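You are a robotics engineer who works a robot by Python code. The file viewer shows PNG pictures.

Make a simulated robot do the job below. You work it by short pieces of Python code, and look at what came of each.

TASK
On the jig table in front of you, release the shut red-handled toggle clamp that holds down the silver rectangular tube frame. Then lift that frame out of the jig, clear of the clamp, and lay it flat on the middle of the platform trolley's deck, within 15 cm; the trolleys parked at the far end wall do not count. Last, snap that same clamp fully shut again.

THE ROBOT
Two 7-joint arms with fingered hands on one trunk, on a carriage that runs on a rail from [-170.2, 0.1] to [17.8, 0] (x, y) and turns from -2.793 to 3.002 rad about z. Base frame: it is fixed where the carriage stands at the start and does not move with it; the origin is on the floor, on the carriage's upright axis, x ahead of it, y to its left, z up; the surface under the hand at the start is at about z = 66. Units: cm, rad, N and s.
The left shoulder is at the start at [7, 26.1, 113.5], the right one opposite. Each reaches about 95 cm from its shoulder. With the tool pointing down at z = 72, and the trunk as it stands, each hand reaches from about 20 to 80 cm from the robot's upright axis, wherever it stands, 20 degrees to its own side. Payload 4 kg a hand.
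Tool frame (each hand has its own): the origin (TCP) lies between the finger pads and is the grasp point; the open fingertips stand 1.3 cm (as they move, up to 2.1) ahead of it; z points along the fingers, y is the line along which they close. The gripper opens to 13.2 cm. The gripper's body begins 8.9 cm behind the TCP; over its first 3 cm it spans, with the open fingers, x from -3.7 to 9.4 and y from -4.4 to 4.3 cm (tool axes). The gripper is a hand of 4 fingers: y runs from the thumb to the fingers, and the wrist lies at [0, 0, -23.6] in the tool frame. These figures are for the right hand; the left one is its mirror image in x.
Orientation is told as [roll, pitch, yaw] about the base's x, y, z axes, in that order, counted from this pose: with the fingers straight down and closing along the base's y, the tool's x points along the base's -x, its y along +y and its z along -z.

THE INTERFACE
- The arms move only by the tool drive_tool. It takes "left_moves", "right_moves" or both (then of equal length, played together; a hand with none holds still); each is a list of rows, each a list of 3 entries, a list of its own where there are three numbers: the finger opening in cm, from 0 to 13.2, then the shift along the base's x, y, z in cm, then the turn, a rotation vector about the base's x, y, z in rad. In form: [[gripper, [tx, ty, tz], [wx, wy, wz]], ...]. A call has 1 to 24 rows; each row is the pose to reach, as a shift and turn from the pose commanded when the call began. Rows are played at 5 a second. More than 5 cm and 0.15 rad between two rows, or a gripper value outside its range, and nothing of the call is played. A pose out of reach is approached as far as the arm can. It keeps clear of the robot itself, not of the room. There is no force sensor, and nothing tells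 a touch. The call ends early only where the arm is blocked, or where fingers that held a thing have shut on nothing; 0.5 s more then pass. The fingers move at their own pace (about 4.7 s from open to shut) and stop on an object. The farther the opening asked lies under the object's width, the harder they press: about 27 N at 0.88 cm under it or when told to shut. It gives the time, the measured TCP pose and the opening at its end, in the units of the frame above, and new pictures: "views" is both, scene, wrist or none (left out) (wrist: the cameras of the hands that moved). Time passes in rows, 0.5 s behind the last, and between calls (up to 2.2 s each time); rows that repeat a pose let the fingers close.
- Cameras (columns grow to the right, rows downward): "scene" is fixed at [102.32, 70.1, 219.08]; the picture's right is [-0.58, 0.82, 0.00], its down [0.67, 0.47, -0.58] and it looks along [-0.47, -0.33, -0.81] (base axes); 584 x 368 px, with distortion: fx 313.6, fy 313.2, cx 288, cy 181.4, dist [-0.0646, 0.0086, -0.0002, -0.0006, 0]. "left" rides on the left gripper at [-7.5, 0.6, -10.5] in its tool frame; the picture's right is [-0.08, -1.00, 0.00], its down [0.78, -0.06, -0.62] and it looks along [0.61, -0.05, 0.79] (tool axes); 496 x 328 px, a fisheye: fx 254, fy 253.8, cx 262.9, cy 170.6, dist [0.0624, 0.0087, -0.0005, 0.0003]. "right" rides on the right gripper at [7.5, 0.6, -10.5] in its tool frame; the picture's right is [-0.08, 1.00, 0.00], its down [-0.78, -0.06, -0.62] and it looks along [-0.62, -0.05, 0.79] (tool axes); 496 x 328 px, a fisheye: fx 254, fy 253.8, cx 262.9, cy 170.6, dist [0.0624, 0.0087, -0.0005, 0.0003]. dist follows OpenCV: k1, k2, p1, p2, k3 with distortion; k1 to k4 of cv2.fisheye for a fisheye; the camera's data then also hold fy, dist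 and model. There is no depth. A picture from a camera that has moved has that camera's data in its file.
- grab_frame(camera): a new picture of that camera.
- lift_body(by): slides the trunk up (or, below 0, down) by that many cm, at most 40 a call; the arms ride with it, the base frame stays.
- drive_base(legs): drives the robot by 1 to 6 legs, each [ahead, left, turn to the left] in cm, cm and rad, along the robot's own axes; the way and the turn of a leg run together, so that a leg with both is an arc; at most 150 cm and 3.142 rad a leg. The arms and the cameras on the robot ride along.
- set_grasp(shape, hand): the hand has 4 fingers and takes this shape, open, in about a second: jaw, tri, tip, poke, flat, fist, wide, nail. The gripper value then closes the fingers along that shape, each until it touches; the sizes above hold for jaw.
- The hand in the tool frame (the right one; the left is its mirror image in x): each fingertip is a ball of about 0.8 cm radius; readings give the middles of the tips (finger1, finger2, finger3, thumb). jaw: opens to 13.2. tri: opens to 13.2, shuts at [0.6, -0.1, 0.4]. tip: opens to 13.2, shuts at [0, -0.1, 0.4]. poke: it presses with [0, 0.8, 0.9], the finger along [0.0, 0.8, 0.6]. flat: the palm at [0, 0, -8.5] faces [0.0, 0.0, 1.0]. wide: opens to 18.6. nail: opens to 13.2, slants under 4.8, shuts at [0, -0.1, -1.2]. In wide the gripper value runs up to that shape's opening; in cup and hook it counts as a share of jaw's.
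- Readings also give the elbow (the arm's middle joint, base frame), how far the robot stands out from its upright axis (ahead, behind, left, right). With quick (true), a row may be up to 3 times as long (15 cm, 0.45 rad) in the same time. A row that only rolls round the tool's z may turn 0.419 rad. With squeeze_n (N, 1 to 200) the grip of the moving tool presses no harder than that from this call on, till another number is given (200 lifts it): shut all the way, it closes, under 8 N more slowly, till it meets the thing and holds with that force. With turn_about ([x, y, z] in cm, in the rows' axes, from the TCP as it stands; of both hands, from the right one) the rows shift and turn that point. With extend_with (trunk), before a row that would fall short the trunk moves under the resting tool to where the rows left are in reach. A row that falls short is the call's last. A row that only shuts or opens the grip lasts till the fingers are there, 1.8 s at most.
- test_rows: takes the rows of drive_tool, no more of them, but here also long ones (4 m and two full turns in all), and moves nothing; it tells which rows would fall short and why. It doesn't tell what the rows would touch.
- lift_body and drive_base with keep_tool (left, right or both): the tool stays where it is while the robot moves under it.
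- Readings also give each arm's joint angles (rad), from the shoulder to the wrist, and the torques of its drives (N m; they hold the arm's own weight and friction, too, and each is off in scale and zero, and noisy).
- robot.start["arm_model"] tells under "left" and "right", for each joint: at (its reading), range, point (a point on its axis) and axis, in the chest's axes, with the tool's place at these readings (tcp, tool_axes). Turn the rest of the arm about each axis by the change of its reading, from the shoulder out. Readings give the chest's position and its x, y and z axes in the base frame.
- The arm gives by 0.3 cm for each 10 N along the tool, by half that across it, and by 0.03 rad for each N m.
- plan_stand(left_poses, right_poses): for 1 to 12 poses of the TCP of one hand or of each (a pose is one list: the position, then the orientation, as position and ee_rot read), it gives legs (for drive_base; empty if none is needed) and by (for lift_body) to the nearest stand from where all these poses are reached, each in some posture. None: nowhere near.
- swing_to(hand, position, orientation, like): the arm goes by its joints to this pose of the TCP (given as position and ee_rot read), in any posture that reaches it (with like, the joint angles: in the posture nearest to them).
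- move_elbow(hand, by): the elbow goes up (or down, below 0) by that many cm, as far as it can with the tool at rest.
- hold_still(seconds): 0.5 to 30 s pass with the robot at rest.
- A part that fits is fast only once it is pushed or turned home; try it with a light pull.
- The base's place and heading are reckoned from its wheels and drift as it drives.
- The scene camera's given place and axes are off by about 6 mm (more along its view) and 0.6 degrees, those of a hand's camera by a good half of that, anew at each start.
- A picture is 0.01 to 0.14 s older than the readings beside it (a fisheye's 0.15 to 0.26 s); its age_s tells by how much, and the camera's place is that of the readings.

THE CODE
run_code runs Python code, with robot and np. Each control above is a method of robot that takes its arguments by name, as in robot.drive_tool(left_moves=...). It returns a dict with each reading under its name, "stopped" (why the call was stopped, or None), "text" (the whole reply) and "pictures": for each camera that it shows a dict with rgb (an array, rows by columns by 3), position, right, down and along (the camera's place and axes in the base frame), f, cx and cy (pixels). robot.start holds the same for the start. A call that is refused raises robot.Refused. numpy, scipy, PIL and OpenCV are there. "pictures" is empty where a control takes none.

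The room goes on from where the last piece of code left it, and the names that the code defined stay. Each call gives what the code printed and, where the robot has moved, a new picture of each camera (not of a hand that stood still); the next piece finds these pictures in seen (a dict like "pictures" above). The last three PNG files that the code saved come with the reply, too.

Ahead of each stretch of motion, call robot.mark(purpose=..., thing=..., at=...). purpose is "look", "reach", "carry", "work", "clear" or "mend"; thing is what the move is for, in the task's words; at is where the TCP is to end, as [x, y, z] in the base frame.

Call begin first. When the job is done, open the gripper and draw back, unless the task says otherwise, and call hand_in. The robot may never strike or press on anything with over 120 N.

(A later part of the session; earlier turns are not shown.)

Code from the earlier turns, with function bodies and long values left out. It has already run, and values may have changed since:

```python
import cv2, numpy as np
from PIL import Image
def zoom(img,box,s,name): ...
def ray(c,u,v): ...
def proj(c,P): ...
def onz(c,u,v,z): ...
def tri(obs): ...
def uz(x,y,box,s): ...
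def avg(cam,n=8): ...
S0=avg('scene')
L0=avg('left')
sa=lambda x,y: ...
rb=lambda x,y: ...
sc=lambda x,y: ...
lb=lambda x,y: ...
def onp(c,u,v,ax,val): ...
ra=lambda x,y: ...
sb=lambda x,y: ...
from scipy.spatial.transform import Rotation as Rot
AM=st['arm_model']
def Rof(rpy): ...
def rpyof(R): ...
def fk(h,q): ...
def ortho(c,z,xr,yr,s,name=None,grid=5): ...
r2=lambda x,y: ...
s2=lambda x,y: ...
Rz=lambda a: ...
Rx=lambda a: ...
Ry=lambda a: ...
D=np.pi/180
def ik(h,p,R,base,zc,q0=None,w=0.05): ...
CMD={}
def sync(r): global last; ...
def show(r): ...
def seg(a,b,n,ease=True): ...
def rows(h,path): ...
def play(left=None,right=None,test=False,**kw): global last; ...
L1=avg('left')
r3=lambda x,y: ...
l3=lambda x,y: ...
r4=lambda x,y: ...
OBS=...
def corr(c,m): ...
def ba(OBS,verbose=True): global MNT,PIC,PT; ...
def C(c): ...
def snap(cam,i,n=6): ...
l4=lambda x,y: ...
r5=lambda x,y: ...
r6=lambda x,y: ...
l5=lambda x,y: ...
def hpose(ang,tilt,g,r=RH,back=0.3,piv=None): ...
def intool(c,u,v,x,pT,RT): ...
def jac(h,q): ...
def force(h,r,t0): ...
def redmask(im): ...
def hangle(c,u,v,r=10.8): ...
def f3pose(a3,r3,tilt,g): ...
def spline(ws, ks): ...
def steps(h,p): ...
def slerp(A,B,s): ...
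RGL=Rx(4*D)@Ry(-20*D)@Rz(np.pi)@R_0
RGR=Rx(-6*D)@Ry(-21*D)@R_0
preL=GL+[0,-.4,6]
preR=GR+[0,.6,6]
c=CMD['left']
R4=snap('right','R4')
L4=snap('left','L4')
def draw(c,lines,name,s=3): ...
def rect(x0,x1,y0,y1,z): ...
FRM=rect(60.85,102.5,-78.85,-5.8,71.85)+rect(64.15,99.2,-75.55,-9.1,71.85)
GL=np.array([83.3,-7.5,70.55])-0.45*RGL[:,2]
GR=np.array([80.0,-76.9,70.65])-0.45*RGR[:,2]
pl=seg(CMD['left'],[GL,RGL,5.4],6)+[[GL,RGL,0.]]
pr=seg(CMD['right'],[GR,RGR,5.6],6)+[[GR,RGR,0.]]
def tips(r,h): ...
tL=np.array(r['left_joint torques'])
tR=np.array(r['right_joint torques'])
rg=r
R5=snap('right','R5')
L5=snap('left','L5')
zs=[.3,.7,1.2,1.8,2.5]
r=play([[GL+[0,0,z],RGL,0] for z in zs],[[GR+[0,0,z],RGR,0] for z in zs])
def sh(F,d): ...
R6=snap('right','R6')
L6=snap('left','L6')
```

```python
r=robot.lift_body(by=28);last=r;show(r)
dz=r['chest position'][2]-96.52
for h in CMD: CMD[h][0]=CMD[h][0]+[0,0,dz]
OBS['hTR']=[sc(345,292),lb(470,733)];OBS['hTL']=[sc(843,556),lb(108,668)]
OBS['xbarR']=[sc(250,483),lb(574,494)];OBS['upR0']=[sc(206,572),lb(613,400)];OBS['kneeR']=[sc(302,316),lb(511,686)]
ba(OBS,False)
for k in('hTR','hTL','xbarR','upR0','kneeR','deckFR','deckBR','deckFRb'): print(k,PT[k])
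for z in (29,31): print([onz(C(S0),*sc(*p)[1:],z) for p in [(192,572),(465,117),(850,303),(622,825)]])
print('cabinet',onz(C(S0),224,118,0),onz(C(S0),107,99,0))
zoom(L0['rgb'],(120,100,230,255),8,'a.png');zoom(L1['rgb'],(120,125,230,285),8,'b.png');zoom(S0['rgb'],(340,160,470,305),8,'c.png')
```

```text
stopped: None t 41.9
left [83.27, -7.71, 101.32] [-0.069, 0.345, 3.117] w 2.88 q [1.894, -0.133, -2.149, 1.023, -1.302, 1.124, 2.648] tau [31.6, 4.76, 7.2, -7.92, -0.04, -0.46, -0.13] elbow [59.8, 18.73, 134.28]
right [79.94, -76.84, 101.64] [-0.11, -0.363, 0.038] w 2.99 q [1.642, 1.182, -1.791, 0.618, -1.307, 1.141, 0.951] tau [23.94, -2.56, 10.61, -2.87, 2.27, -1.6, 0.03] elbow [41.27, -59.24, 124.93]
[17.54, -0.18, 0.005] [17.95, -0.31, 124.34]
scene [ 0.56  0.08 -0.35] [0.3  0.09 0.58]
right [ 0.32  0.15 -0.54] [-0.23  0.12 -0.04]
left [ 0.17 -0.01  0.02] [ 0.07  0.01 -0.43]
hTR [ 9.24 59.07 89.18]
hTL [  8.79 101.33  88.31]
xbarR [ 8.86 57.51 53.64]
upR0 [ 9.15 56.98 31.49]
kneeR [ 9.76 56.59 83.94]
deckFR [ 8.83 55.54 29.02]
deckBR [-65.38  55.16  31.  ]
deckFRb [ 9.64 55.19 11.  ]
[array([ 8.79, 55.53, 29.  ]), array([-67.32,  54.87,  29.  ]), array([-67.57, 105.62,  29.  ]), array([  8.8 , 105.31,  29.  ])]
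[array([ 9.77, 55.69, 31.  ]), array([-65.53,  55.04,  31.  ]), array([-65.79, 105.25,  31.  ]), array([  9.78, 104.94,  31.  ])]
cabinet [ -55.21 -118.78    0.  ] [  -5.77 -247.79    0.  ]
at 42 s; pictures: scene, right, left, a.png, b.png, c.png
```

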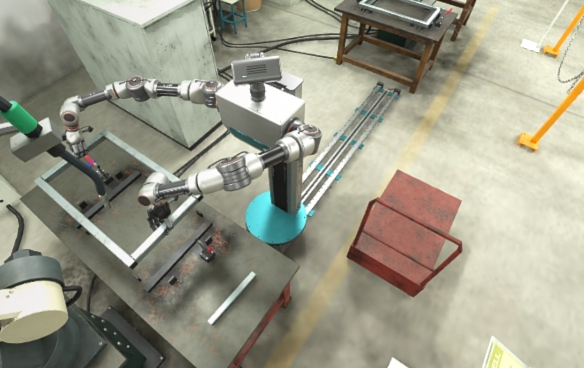

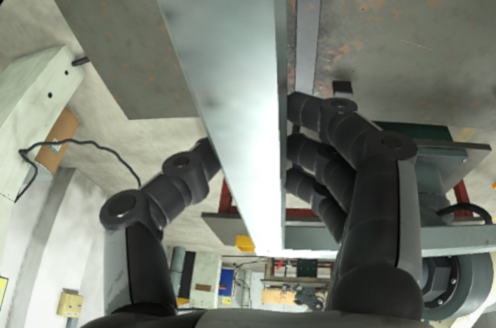

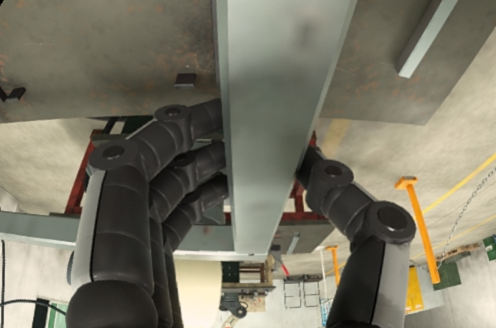

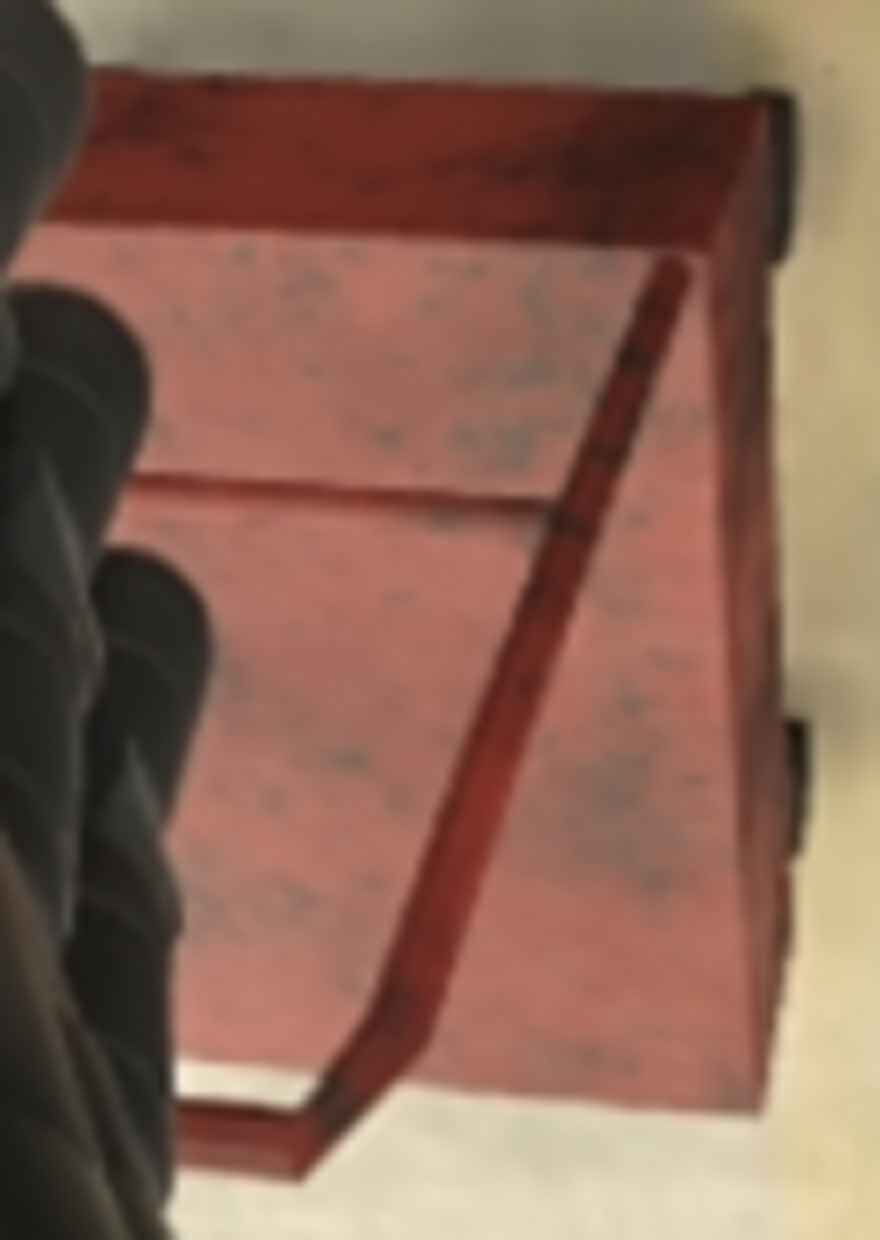

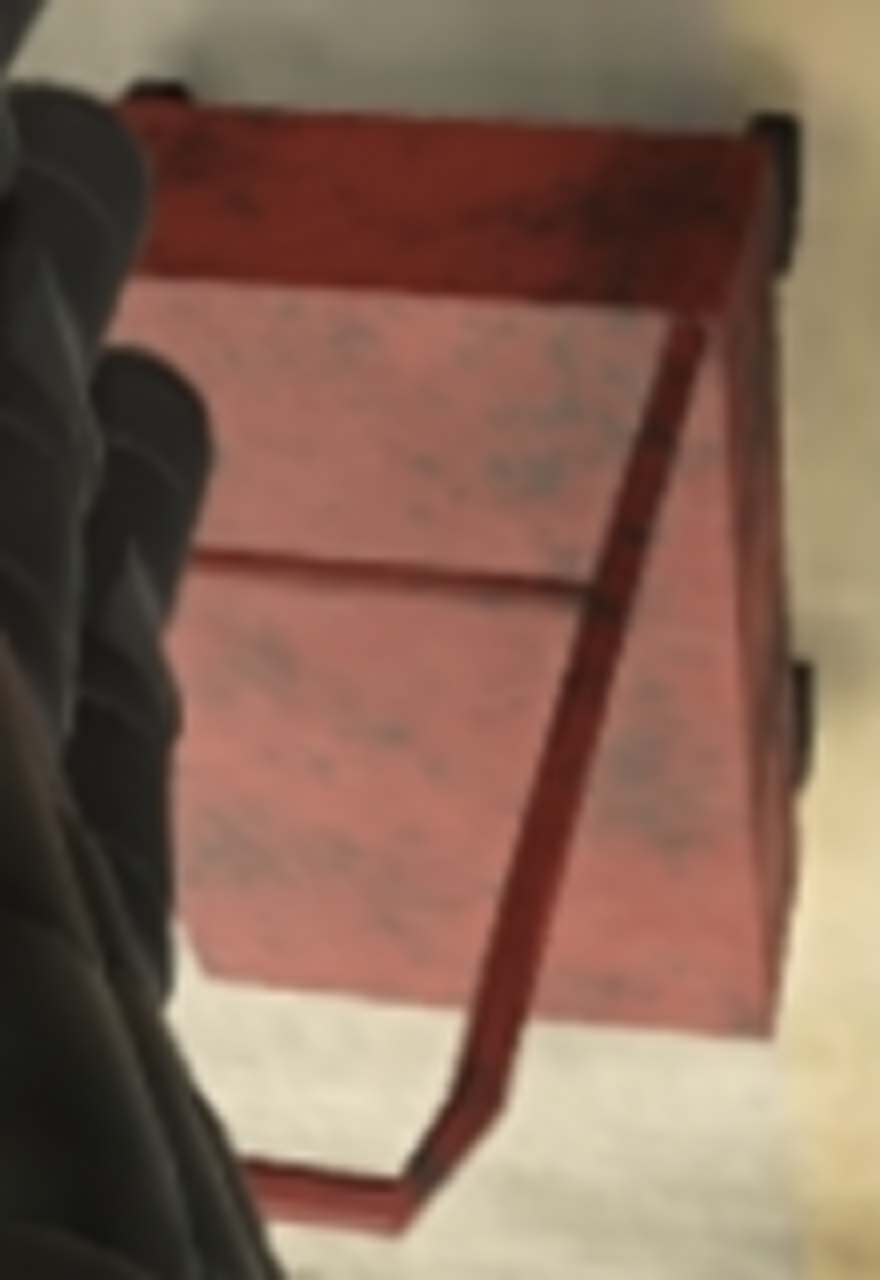

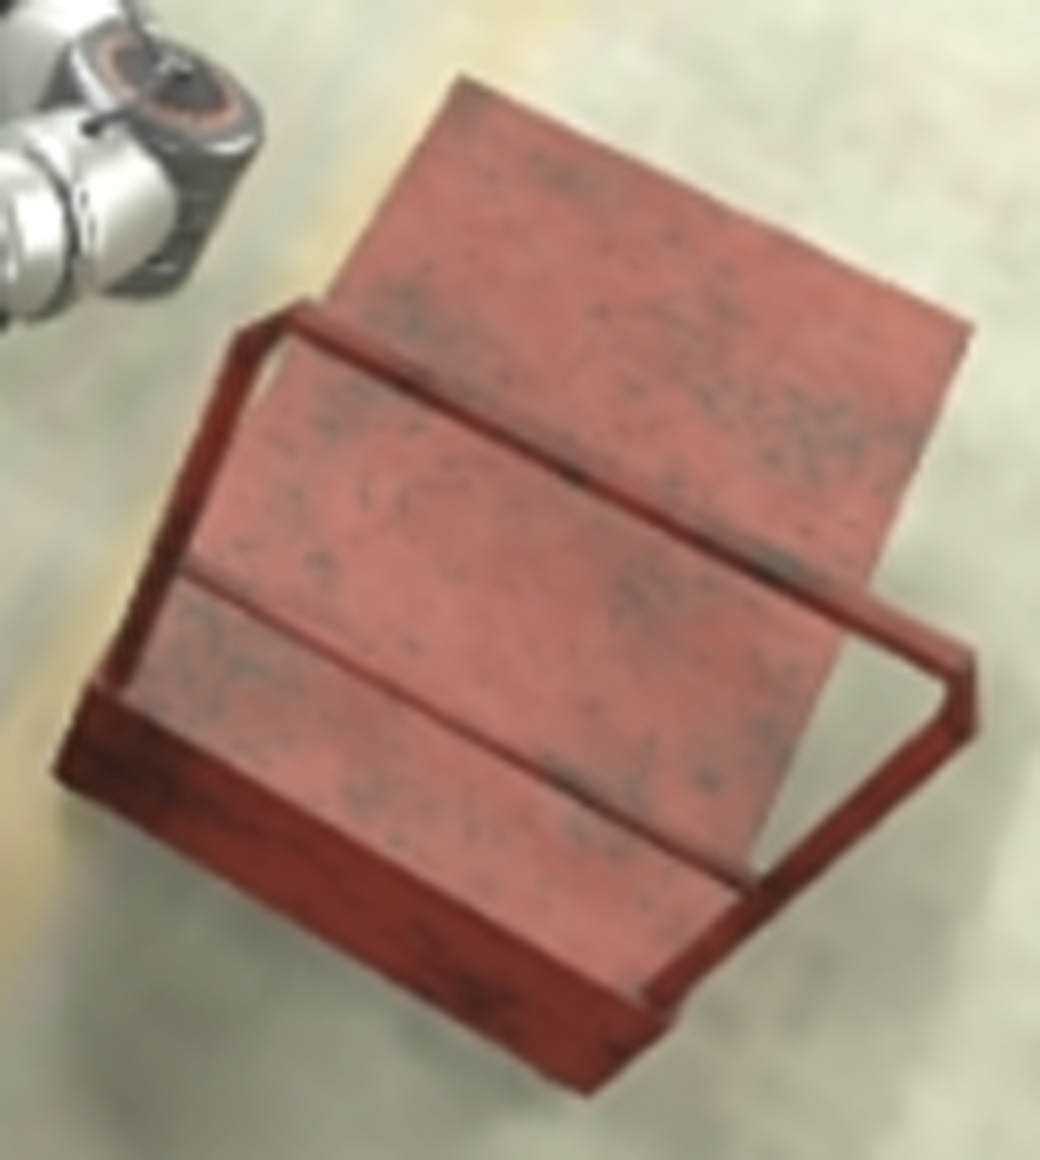

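```python
FC0=np.array([81.65,-42.2,70.2])
OFF={'left':GL-FC0,'right':GR-FC0};RG={'left':RGL,'right':RGR}
def hands(fc,yaw,g=0): return {h:[np.array(fc)+Rz(yaw)@OFF[h],Rz(yaw)@RG[h],g] for h in OFF}
def axes(h,q):
    m=AM[h];R=np.eye(3);A=[]
    for i in range(7):
        a=np.array(m['axis'][i]);A.append(R@a);R=R@Rot.from_rotvec(a*(q[i]-m['at'][i])).as_matrix()
    return np.array(A)
def balls(h,q,base,zc):
    p,R,pt=fk(h,q);A=axes(h,q);w=pt[5];a6=A[5]*np.sign((pt[4]-w)@A[5])
    B=[(w+a6*t,5.2) for t in (0,3,6.5)]+[(pt[4]+(w+a6*6.47-pt[4])*s,4.5) for s in np.linspace(0,1,7)]+[(pt[3],7),(pt[4],6)]
    return [(Rz(base[2])@b+[base[0],base[1],zc],r_) for b,r_ in B]
def clear(h,q,base,zc):
    return min(np.hypot(7.8-b[0],max(0,55.8-b[1]))-r_ if b[0]<7.8 else 55.8-b[1]-r_ for b,r_ in balls(h,q,base,zc))
qL=np.array(last['left_joint angles']);qR=np.array(last['right_joint angles'])
H=hands([-37,79,32.2],np.pi/2)
for hd in (90,80,70):
  for bx in (-45,-55,-62,-70):
    b=(bx,0,hd*D);ql,el,_=ik('left',*H['left'][:2],b,58.5,qL);qr,er,pt=ik('right',*H['right'][:2],b,58.5,qR)
    print(hd,bx,'L',ql,round(el,1),'R',qr,round(er,1),'clear',round(clear('right',qr,b,58.5),1),pt[3])
S=snap('scene','x');im=cv2.resize(S['rgb'][50:250,40:330],None,fx=5,fy=5,interpolation=cv2.INTER_CUBIC)
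for h,q in(('left',qL),('right',qR)):
    for b,r_ in balls(h,q,(17.9,-.2,0),124.3):
        u=(proj(C(S),b)[0]-[40,50])*5+2;cv2.circle(im,(int(u[0]),int(u[1])),int(5*313*r_/((b-S['position'])@S['along'])),(255,0,255),1)
Image.fromarray(im).save('a.png')
```

```text
90 -45 L [ 1.73  0.38 -2.15  0.76 -1.27  1.03  1.91] 0.0 R [ 1.66  0.72 -1.88  0.89 -1.53  1.08  1.75] 0.0 clear -0.5 [ 3.42 36.95 60.34]
90 -55 L [ 1.72  0.19 -2.15  0.69 -1.26  1.06  2.03] 0.0 R [ 1.62  0.77 -1.86  0.68 -1.42  1.07  1.46] 0.0 clear 0.8 [-4.99 35.75 59.01]
90 -62 L [ 1.68  0.04 -2.14  0.55 -1.25  1.1   2.06] 0.0 R [ 1.56  0.73 -1.81  0.38 -1.3   1.09  1.18] 0.0 clear 1.2 [-13.2   36.69  57.35]
90 -70 L [ 1.57 -0.24 -2.14  0.12 -1.19  1.2   1.94] 0.0 R [ 1.53  0.68 -2.55  0.09 -0.42  1.07  0.88] 2.1 clear 3.5 [-21.84  36.96  54.71]
80 -45 L [ 1.85  0.68 -2.26  1.04 -1.34  0.98  2.05] 0.0 R [ 1.6   0.37 -1.86  0.55 -1.42  1.09  1.58] 0.0 clear 0.8 [-1.49 35.87 58.82]
80 -55 L [ 1.83  0.49 -2.24  1.   -1.33  1.01  2.2 ] 0.0 R [ 1.53  0.31 -1.81  0.12 -1.28  1.12  1.17] 0.0 clear 1.2 [-13.41  36.68  56.24]
80 -62 L [ 1.8   0.35 -2.22  0.91 -1.32  1.04  2.26] 0.0 R [ 1.54  0.37 -2.55  0.08 -0.49  1.06  1.03] 2.0 clear 2.6 [-17.36  35.08  54.77]
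80 -70 L [ 1.75  0.16 -2.2   0.74 -1.28  1.09  2.28] 0.0 R [ 1.53  0.46 -2.55  0.09 -0.44  1.01  0.92] 5.0 clear 5.1 [-22.32  33.21  54.52]
70 -45 L [ 2.    0.96 -2.38  1.25 -1.44  0.98  2.14] 0.0 R [ 1.46 -0.05 -0.31  0.12 -2.84  1.17  1.29] 1.4 clear 1.3 [-8.09 33.67 57.52]
70 -55 L [ 1.96  0.76 -2.36  1.23 -1.41  0.98  2.32] 0.0 R [ 1.54  0.08 -2.55  0.08 -0.54  1.03  1.15] 3.5 clear 2.6 [-14.17  32.16  54.71]
70 -62 L [ 1.92  0.62 -2.33  1.17 -1.39  1.    2.4 ] 0.0 R [ 1.53  0.17 -2.55  0.08 -0.5   0.99  1.05] 5.5 clear 4.2 [-18.22  30.79  54.53]
70 -70 L [ 1.86  0.45 -2.29  1.04 -1.35  1.04  2.45] 0.0 R [ 1.53  0.26 -2.55  0.09 -0.45  0.94  0.95] 8.4 clear 6.8 [-23.26  29.08  54.29]
at 42 s; pictures: a.png
```

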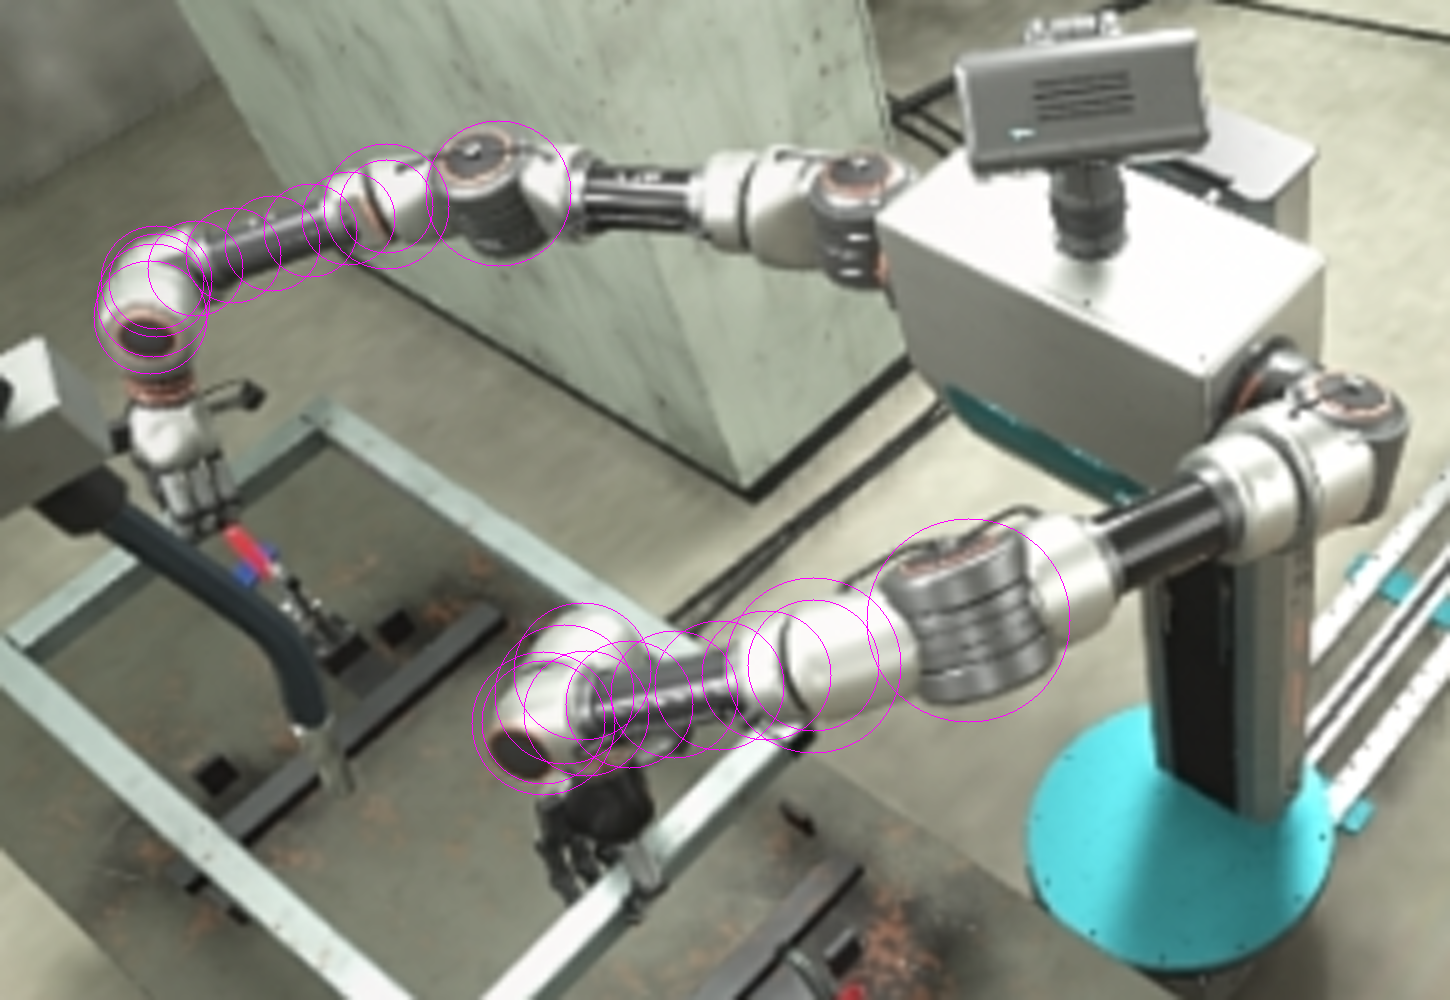

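```python
def chestT(r): return np.array(r['chest position']),np.array(r['chest axes']).T
def carry_cmd(r0,r1):
    # move the remembered commands along with the trunk
    b0=r0['robot x, y, heading'];b1=r1['robot x, y, heading'];Rr=Rz(b1[2]-b0[2])
    for h in CMD:
        CMD[h][0]=Rr@(CMD[h][0]-[b0[0],b0[1],r0['chest position'][2]])+[b1[0],b1[1],r1['chest position'][2]];CMD[h][1]=Rr@CMD[h][1]
robot.mark(purpose='carry',thing='silver rectangular tube frame',at=[-72.7,80.8,33])
r0=last
r=robot.drive_base(legs=[[-73.5,0,0],[0,0,1.568]]);last=r;show(r);carry_cmd(r0,r)
print(r['chest axes'],[CMD[h][0] for h in CMD])
```

```text
stopped: None t 50.4
left [-48.54, 65.79, 101.5] [-0.073, 0.345, -1.604] w 2.88 q [1.894, -0.133, -2.149, 1.021, -1.302, 1.127, 2.644] tau [31.78, 5.06, 7.31, -7.46, -0.02, -0.67, -0.16] elbow [-75.22, 42.45, 134.42]
right [20.55, 61.99, 101.71] [-0.109, -0.364, 1.603] w 2.99 q [1.644, 1.182, -1.791, 0.62, -1.309, 1.143, 0.953] tau [23.81, -2.11, 10.77, -2.56, 2.44, -1.59, -0.1] elbow [2.83, 23.4, 125.2]
[-56.94, -0.11, 1.566] [-56.57, 0.29, 124.37]
[[0.0056, 1.0, -0.0032], [-1.0, 0.0056, 0.0023], [0.0023, 0.0031, 1.0]] [array([-48.95,  65.42, 101.32]), array([ 20.34,  61.43, 101.42])]
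at 50 s; pictures: scene, right, left
```

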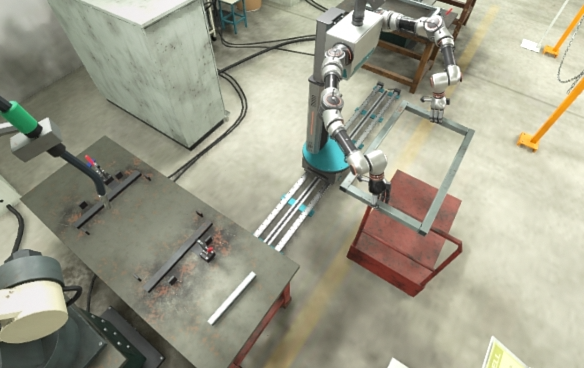

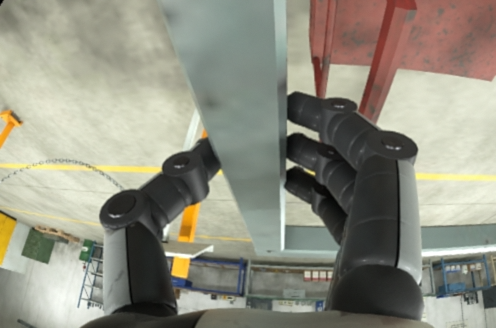

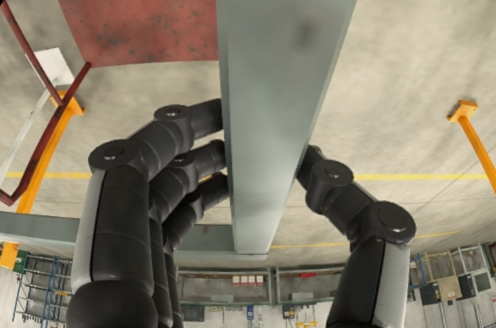

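```python
R7=snap('right','R7');L7=snap('left','L7');S7=snap('scene','S7')
TR=rect(-66,9.5,55.3,105,30.5)+[((9,57,30.5),(9,57,84)),((9,103.3,30.5),(9,103.3,84)),((9,57,53.6),(9,103.3,53.6)),((9,59,89),(9,101.3,89))]
def frame_now(r):
    a=np.array(r['left_position']);b=np.array(r['right_position']);d=a-b;d0=np.array(rg['left_position'])-rg['right_position']
    yaw=np.arctan2(d[1],d[0])-np.arctan2(d0[1],d0[0]);m=(a+b)/2;m0=(np.array(rg['left_position'])+rg['right_position'])/2
    T=lambda p:Rz(yaw)@(np.array(p)-m0)+m
    return [(T(p),T(q)) for p,q in FRM],T(FC0),yaw
F,fc,yaw=frame_now(last);print(fc,yaw)
draw(R7,TR,'a.png');draw(L7,TR,'b.png');draw(S7,TR+F,'c.png',6)
Image.open('c.png').crop((1900,550,3000,1850)).save('c.png')
```

```text
[-13.95  63.91 100.81] 1.5641608703085463
at 50 s; pictures: a.png, b.png, c.png
```

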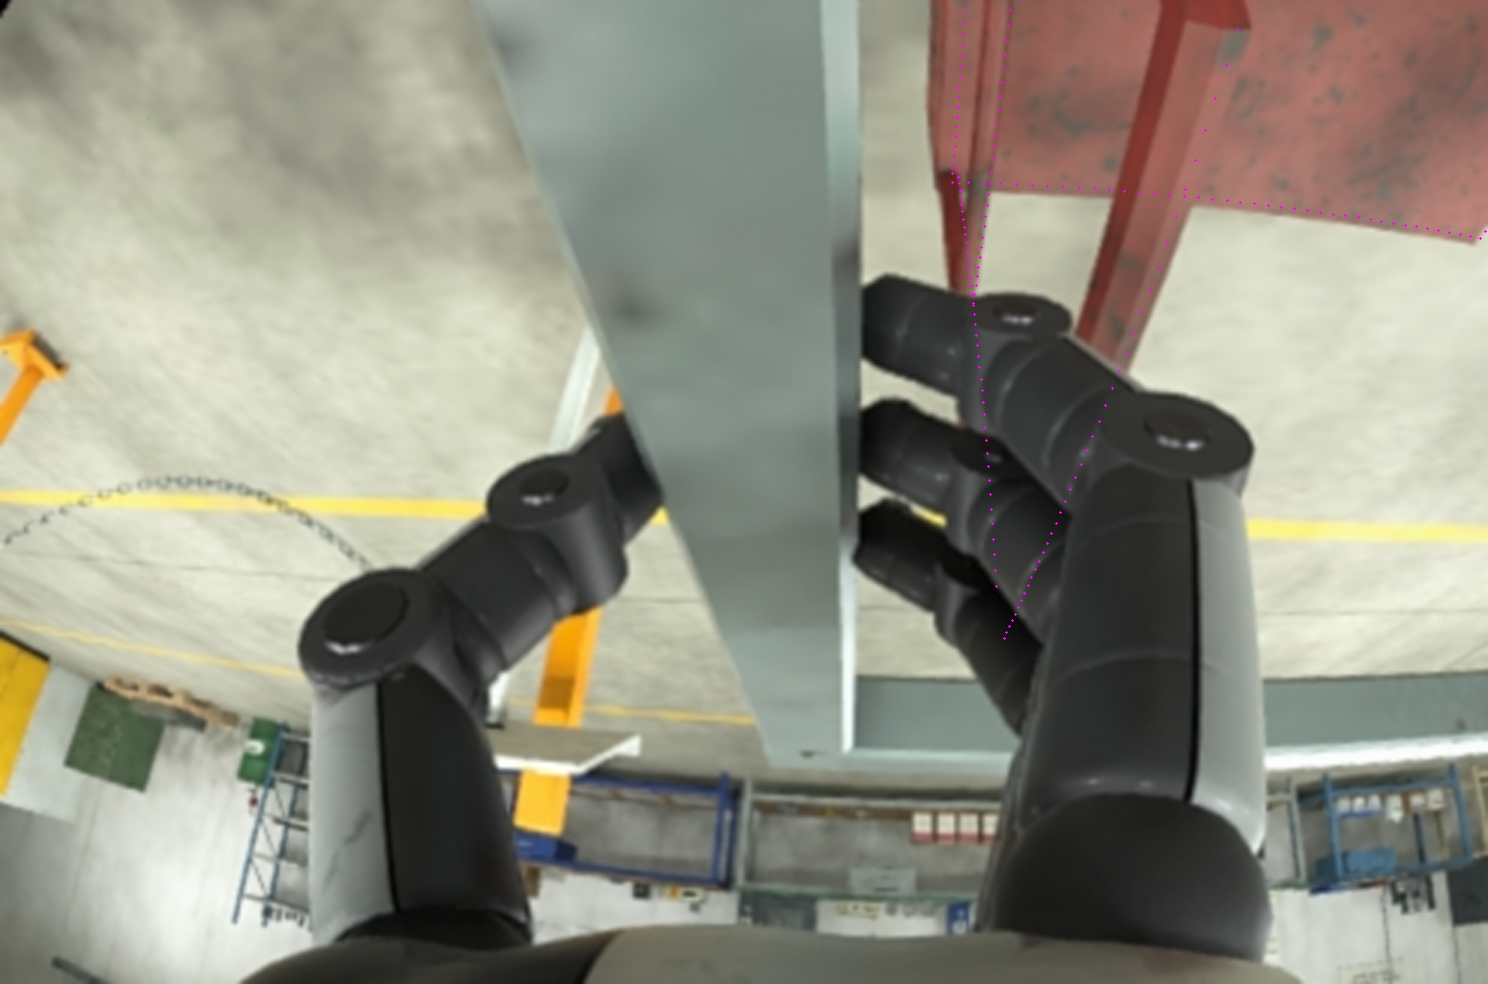

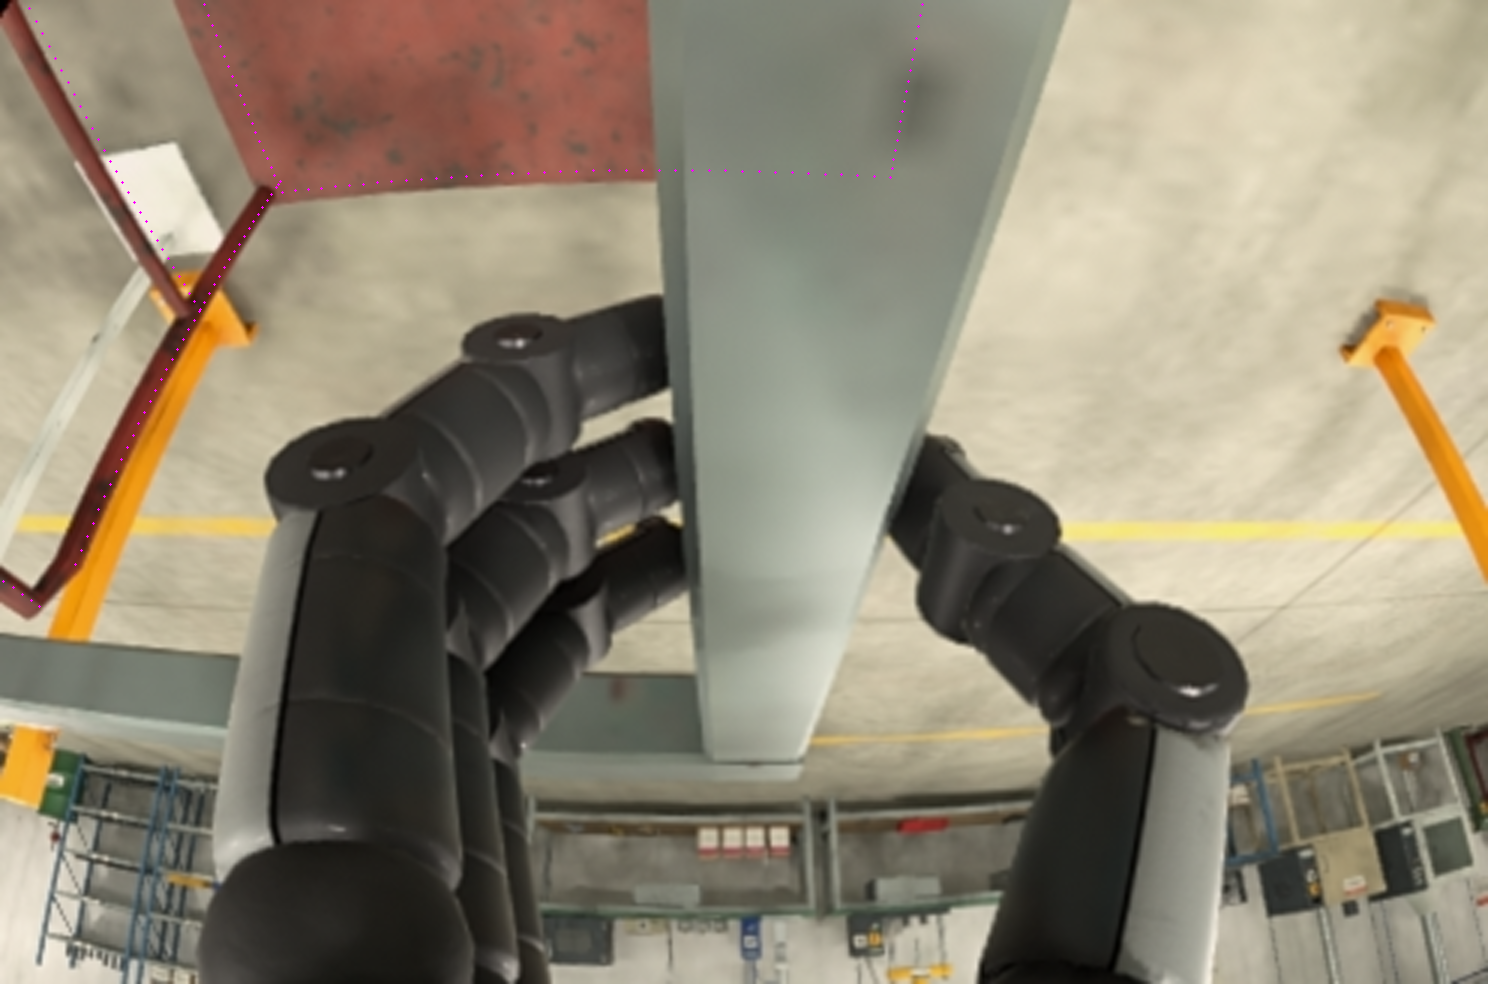

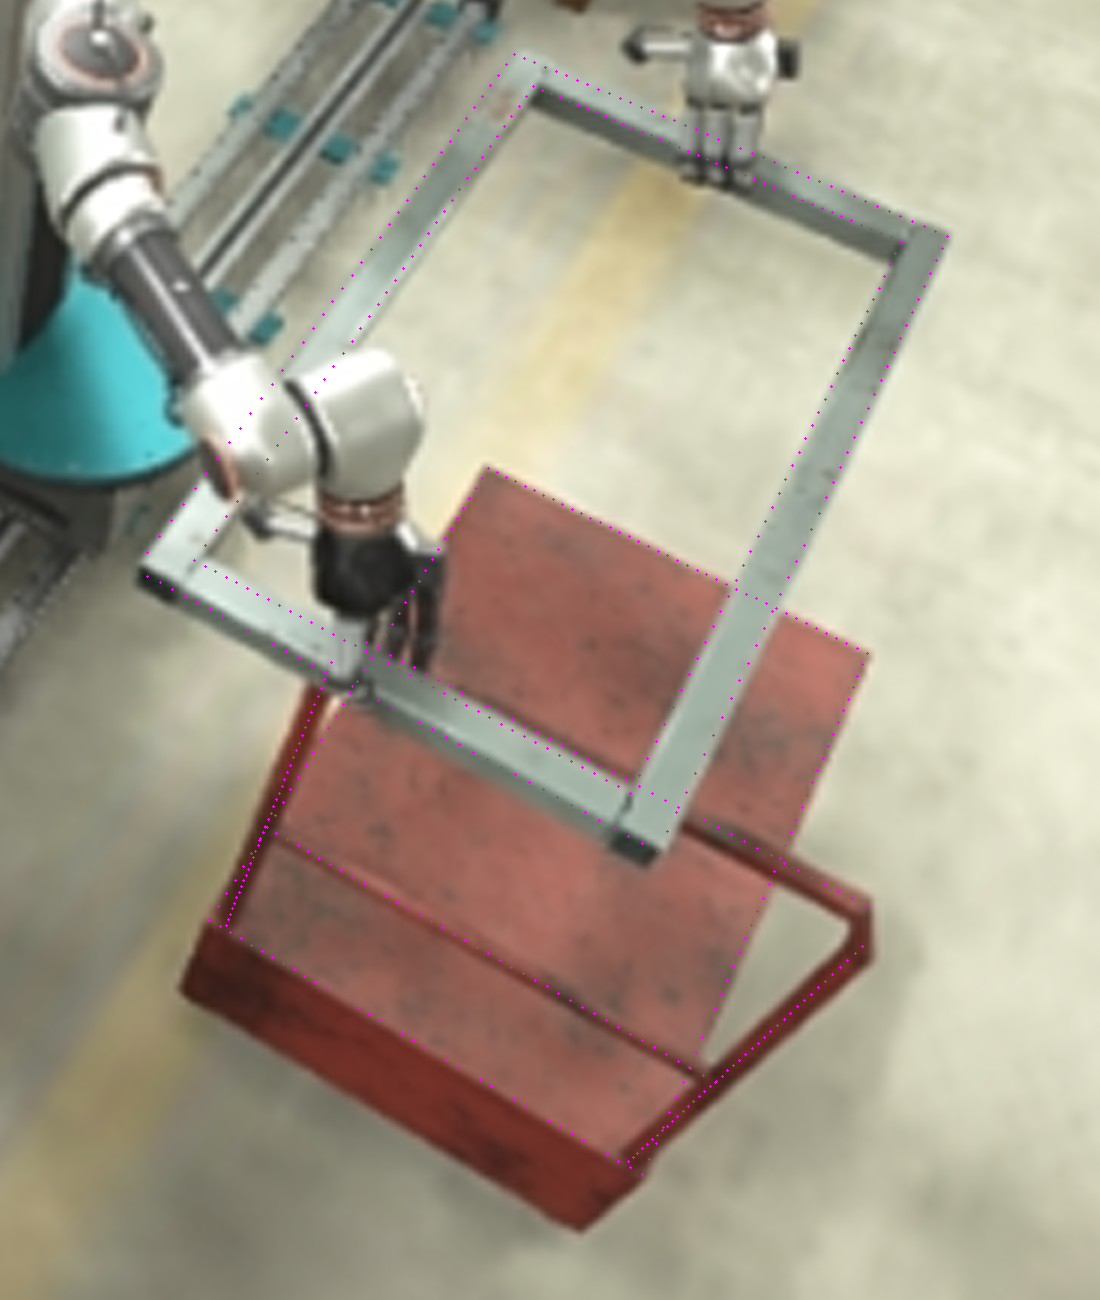

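```python
r7=lambda x,y:(C(R7),*uz(x,y,(0,0),3));l7=lambda x,y:(C(L7),*uz(x,y,(0,0),3))
print('upright foot',tri([r7(950,178),l7(266,189)]))
print('spot',tri([r7(1062,104),l7(325,118)]),tri([r7(1322,35),l7(585,41)]))
for z in(30,31,32): print(z,onz(*r7(1476,243),z),onz(*r7(1000,191),z),onz(*l7(290,202),z),onz(*l7(650,180),z),onz(*l7(174,2),z),onz(*r7(947,3),z))
print('top bar',[onz(*r7(1140,250),z) for z in (88,90)],[onp(*l7(30,603),0,x) for x in (10,11)],[onp(*l7(186,315),0,x) for x in (10,11)])
cm=(CMD['left'][0]+CMD['right'][0])/2
def both(d,n,yaw=0,g=0):
    cm=(CMD['left'][0]+CMD['right'][0])/2;out={}
    for h in CMD:
        out[h]=[]
        for i in range(1,n+1):
            s=i/n;s=.3*s+.7*(3*s*s-2*s**3)
            out[h].append([cm+np.array(d)*s+Rz(yaw*s)@(CMD[h][0]-cm),Rz(yaw*s)@CMD[h][1],g])
    return out['left'],out['right']
pl,pr=both([-39.5-fc[0],79.5-fc[1],0],14,0.003)
t=play(pl,pr,test=True)
```

```text
upright foot (array([  9.98, 103.01,  32.59]), [0.04, 0.04])
spot (array([-1.64, 93.7 , 32.29]), [0.77, 0.77]) (array([-31.63,  86.13,  28.3 ]), [3.29, 3.29])
30 [-66.39 106.34  30.  ] [  3.45 106.5   30.  ] [  9.32 106.97  30.  ] [-37.74 106.77  30.  ] [13.47 78.7  30.  ] [11.31 82.76 30.  ]
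31 [-65.31 105.64  31.  ] [  3.64 105.79  31.  ] [  8.59 106.31  31.  ] [-37.87 106.11  31.  ] [12.69 78.4  31.  ] [11.4  82.36 31.  ]
32 [-64.23 104.94  32.  ] [  3.83 105.09  32.  ] [  7.87 105.65  32.  ] [-38.   105.45  32.  ] [11.91 78.1  32.  ] [11.5  81.95 32.  ]
top bar [array([ 9.39, 67.82, 88.  ]), array([10.28, 66.21, 90.  ])] [array([ 10.  , 101.07,  88.9 ]), array([ 11.  , 101.86,  88.56])] [array([ 10.  , 102.9 ,  54.78]), array([ 11.  , 103.72,  53.85])]
every row is in reach
left fingertips at the last pose, as now bent (base frame): [[-72.1, 79.2, 100.0], [-72.2, 81.3, 100.8], [-72.2, 83.5, 101.5], [-76.8, 81.3, 101.3]]
right fingertips at the last pose, as now bent (base frame): [[-7.3, 75.5, 100.1], [-7.2, 77.7, 101.0], [-7.2, 79.8, 101.8], [-2.6, 77.6, 101.7]]
at 50 s; pictures: scene
```

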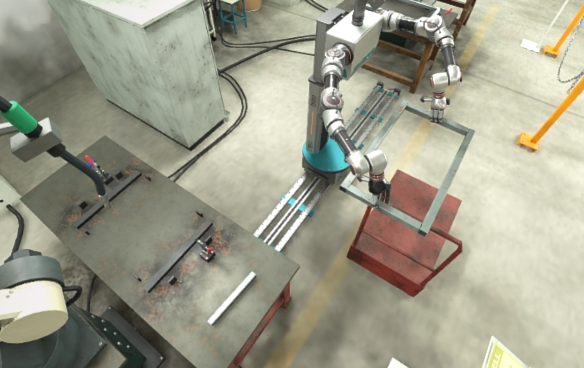

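```python
pl,pr=both([-36.8-fc[0],79.3-fc[1],0],14,0.003)
robot.mark(purpose='carry',thing='silver rectangular tube frame',at=[-71.3,81,34.8])
r=play(pl,pr)
F,fc,yaw=frame_now(last);print(fc,yaw,np.linalg.norm(np.array(r['left_position'])-r['right_position']))
def clr(r):
    b=(r['chest position'][0],r['chest position'][1],r['robot x, y, heading'][2])
    return [(p.round(1).tolist(),round(float(np.hypot(10-p[0],max(0,57.3-p[1]))-1.2-r_),1)) for p,r_ in balls('right',np.array(r['right_joint angles']),b,r['chest position'][2])]
print(clr(r))
R8=snap('right','R8');L8=snap('left','L8')
TR=rect(-63.9,11.5,55.6,105,32.4)+[((10,57.5,32.4),(10,57.5,84)),((10,103,32.4),(10,103,84)),((10,57.5,54.8),(10,103,54.8)),((10,59.5,89),(10,101,89))]
draw(R8,TR,'a.png');draw(L8,TR,'b.png')
```

```text
stopped: None t 54.3
left [-71.55, 80.92, 101.36] [-0.072, 0.345, -1.604] w 2.9 q [1.747, 0.178, -2.121, 0.675, -1.267, 1.108, 2.026] tau [37.44, 1.13, 5.66, -7.63, 0.39, -1.34, -0.15] elbow [-86.61, 44.11, 129.39]
right [-2.28, 77.24, 101.7] [-0.112, -0.361, 1.604] w 2.97 q [1.644, 0.78, -1.792, 0.648, -1.456, 1.133, 1.422] tau [33.52, -1.34, 10.37, -3.89, 1.28, -1.66, -0.02] elbow [-6.37, 35.27, 125.7]
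[-56.93, -0.11, 1.566] [-56.65, 0.57, 124.46]
[-36.87  79.1  100.74] 1.5660306772232424 69.36851519241276
[([-4.8, 69.1, 124.1], 8.4), ([-1.9, 68.6, 124.2], 5.5), ([1.6, 68.1, 124.4], 2.0), ([-1.7, 46.0, 125.8], 10.6), ([-1.2, 49.7, 125.5], 7.8), ([-0.6, 53.4, 125.3], 5.6), ([-0.1, 57.1, 125.1], 4.4), ([0.5, 60.7, 124.9], 3.8), ([1.0, 64.4, 124.6], 3.3), ([1.6, 68.1, 124.4], 2.7), ([-6.3, 35.9, 125.9], 18.7), ([-1.7, 46.0, 125.8], 9.1)]
at 54 s; pictures: scene, right, left, a.png, b.png
```

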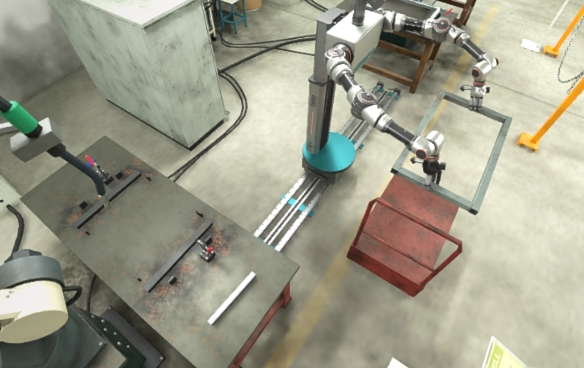

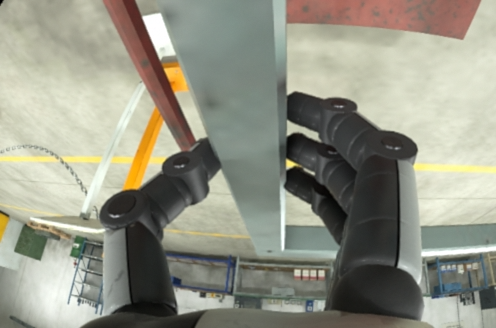

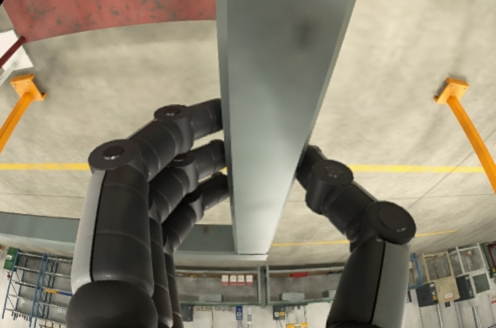

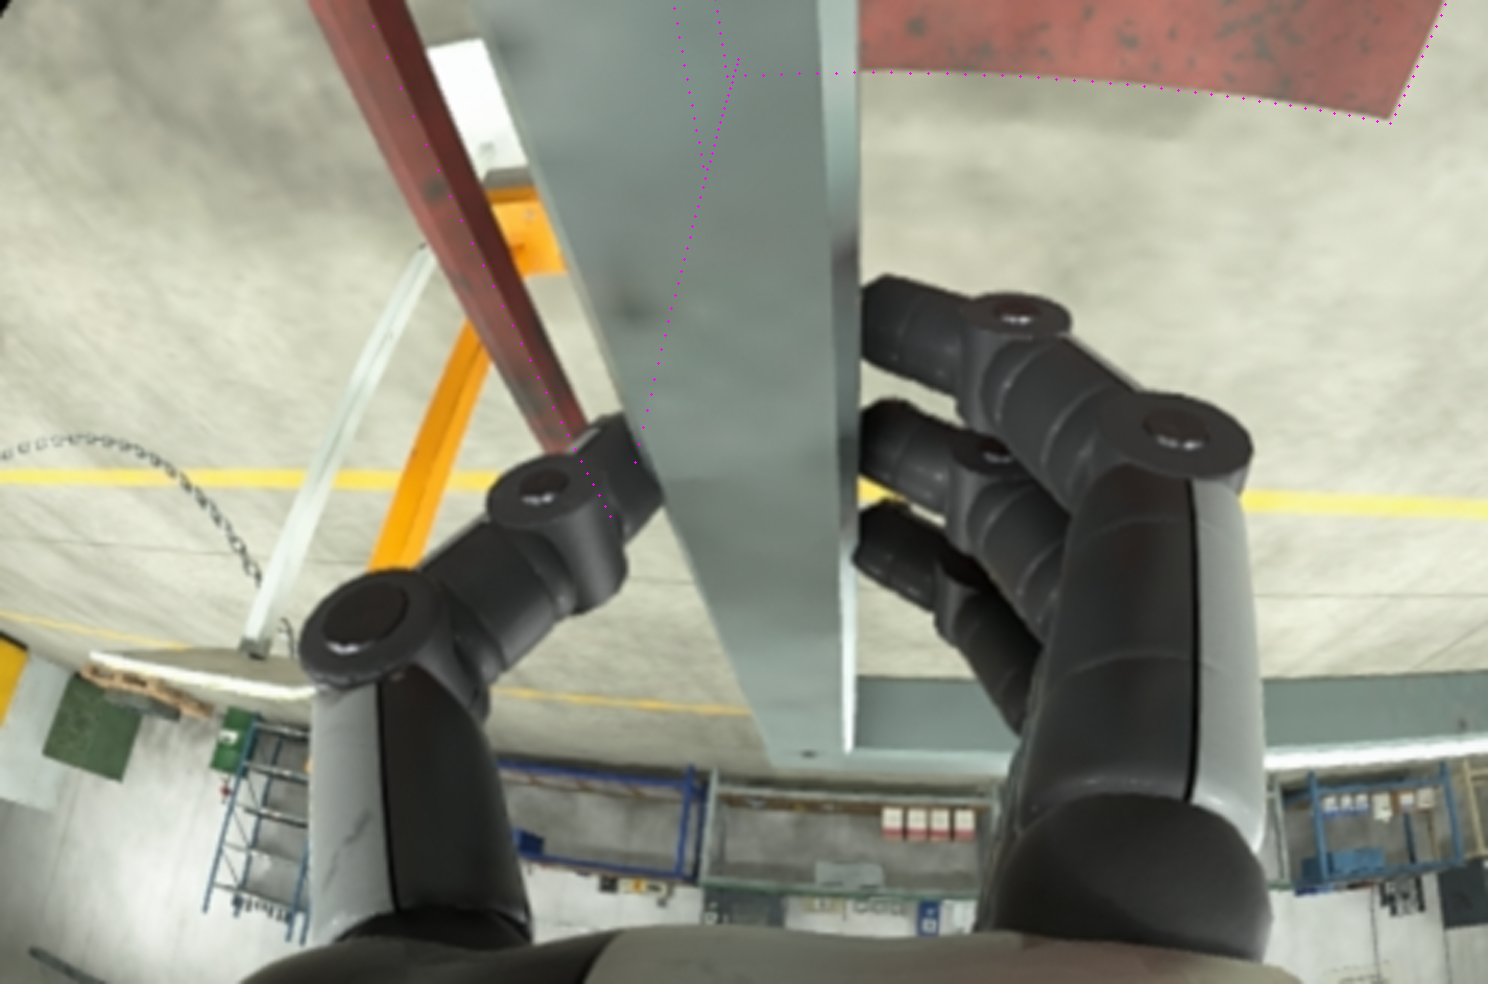

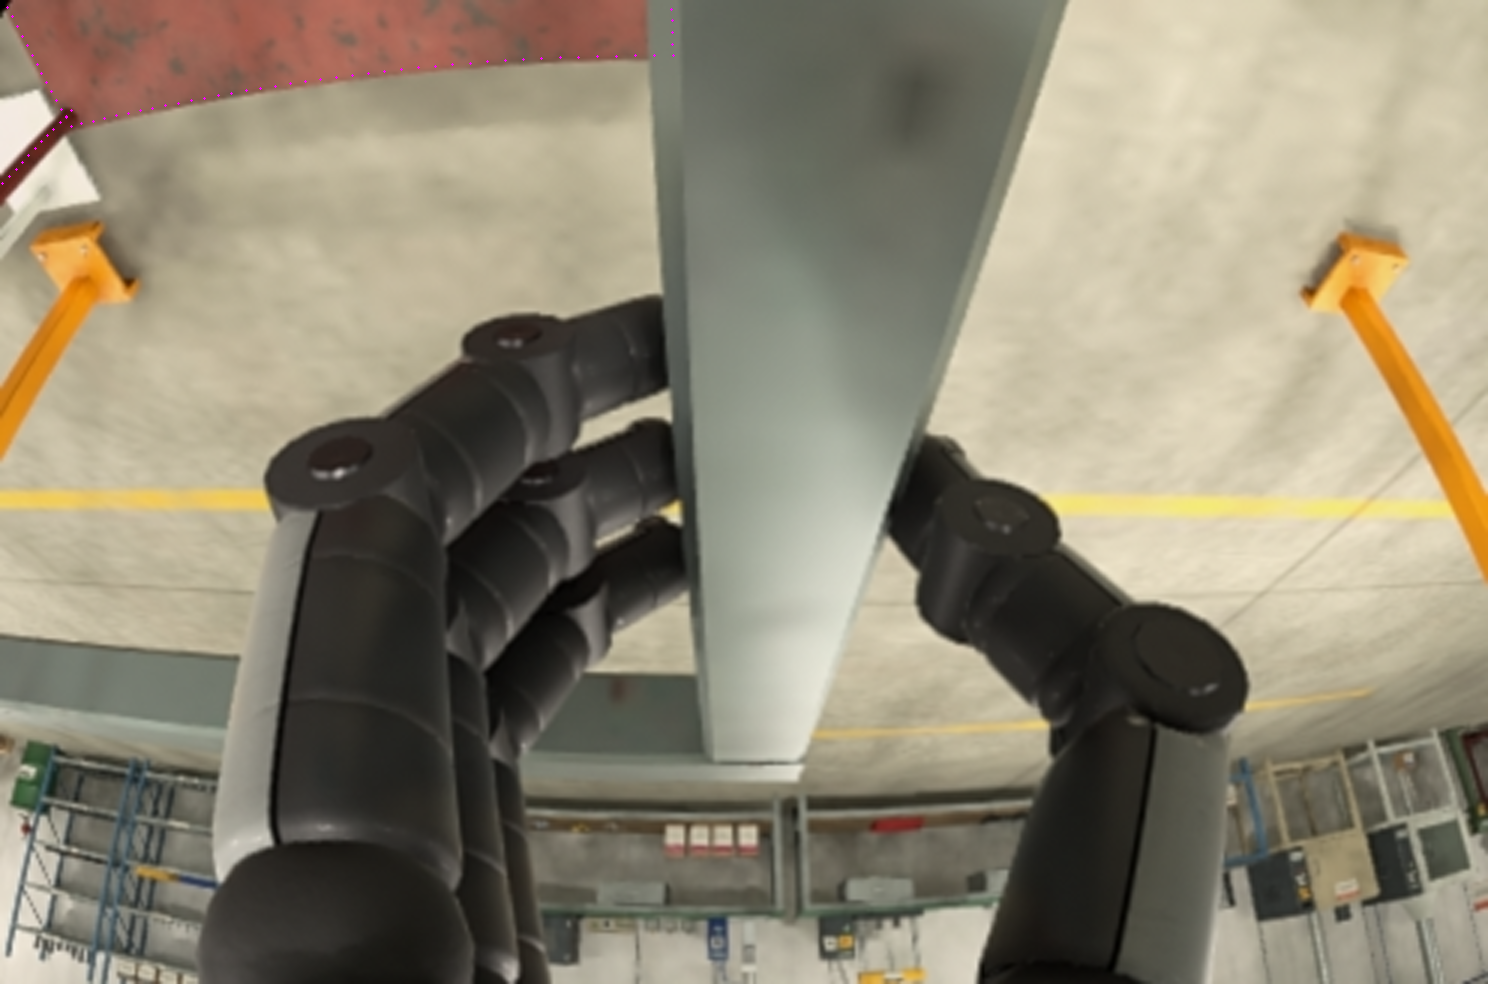

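```python
r0=last
r=robot.lift_body(by=-40);show(r);print(clr(r)[2])
if not r['stopped'] and clr(r)[2][1]>1.2:
    r=robot.lift_body(by=-22);show(r);print(clr(r)[2])
last=r;carry_cmd(r0,r)
F,fc,yaw=frame_now(last);print(fc,yaw)
R9=snap('right','R9');L9=snap('left','L9');S9=snap('scene','S9')
draw(R9,TR,'a.png');draw(L9,TR,'b.png');zoom(S9['rgb'],(330,110,490,305),7,'c.png')
```

```text
stopped: None t 59.6
left [-71.59, 80.92, 61.55] [-0.072, 0.345, -1.604] w 2.89 q [1.752, 0.171, -2.143, 0.672, -1.243, 1.103, 2.023] tau [38.16, 1.44, 5.48, -7.45, 0.35, -1.56, -0.15] elbow [-86.6, 44.15, 89.69]
right [-2.31, 77.15, 61.69] [-0.112, -0.361, 1.604] w 2.97 q [1.66, 0.777, -1.836, 0.644, -1.421, 1.122, 1.419] tau [33.53, -0.97, 10.44, -4.3, 1.42, -1.79, -0.04] elbow [-6.31, 35.4, 86.31]
[-56.94, -0.11, 1.566] [-56.75, 0.26, 84.41]
([1.6, 67.8, 84.5], 2.0)
stopped: None t 63.0
left [-71.64, 80.76, 39.39] [-0.071, 0.345, -1.604] w 2.89 q [1.752, 0.175, -2.136, 0.674, -1.25, 1.103, 2.025] tau [37.16, 0.89, 5.91, -7.03, 0.53, -1.53, -0.12] elbow [-86.69, 43.93, 67.26]
right [-2.54, 77.18, 39.79] [-0.114, -0.361, 1.604] w 2.97 q [1.665, 0.777, -1.847, 0.649, -1.414, 1.119, 1.421] tau [32.62, -0.84, 9.94, -3.86, 1.39, -1.76, -0.01] elbow [-6.44, 35.42, 64.12]
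[-56.94, -0.11, 1.566] [-56.88, 0.26, 62.28]
([1.3, 67.8, 62.4], 2.3)
[-37.04  78.99  38.8 ] 1.567343541601363
at 63 s; pictures: scene, right, left, a.png, b.png, c.png
```

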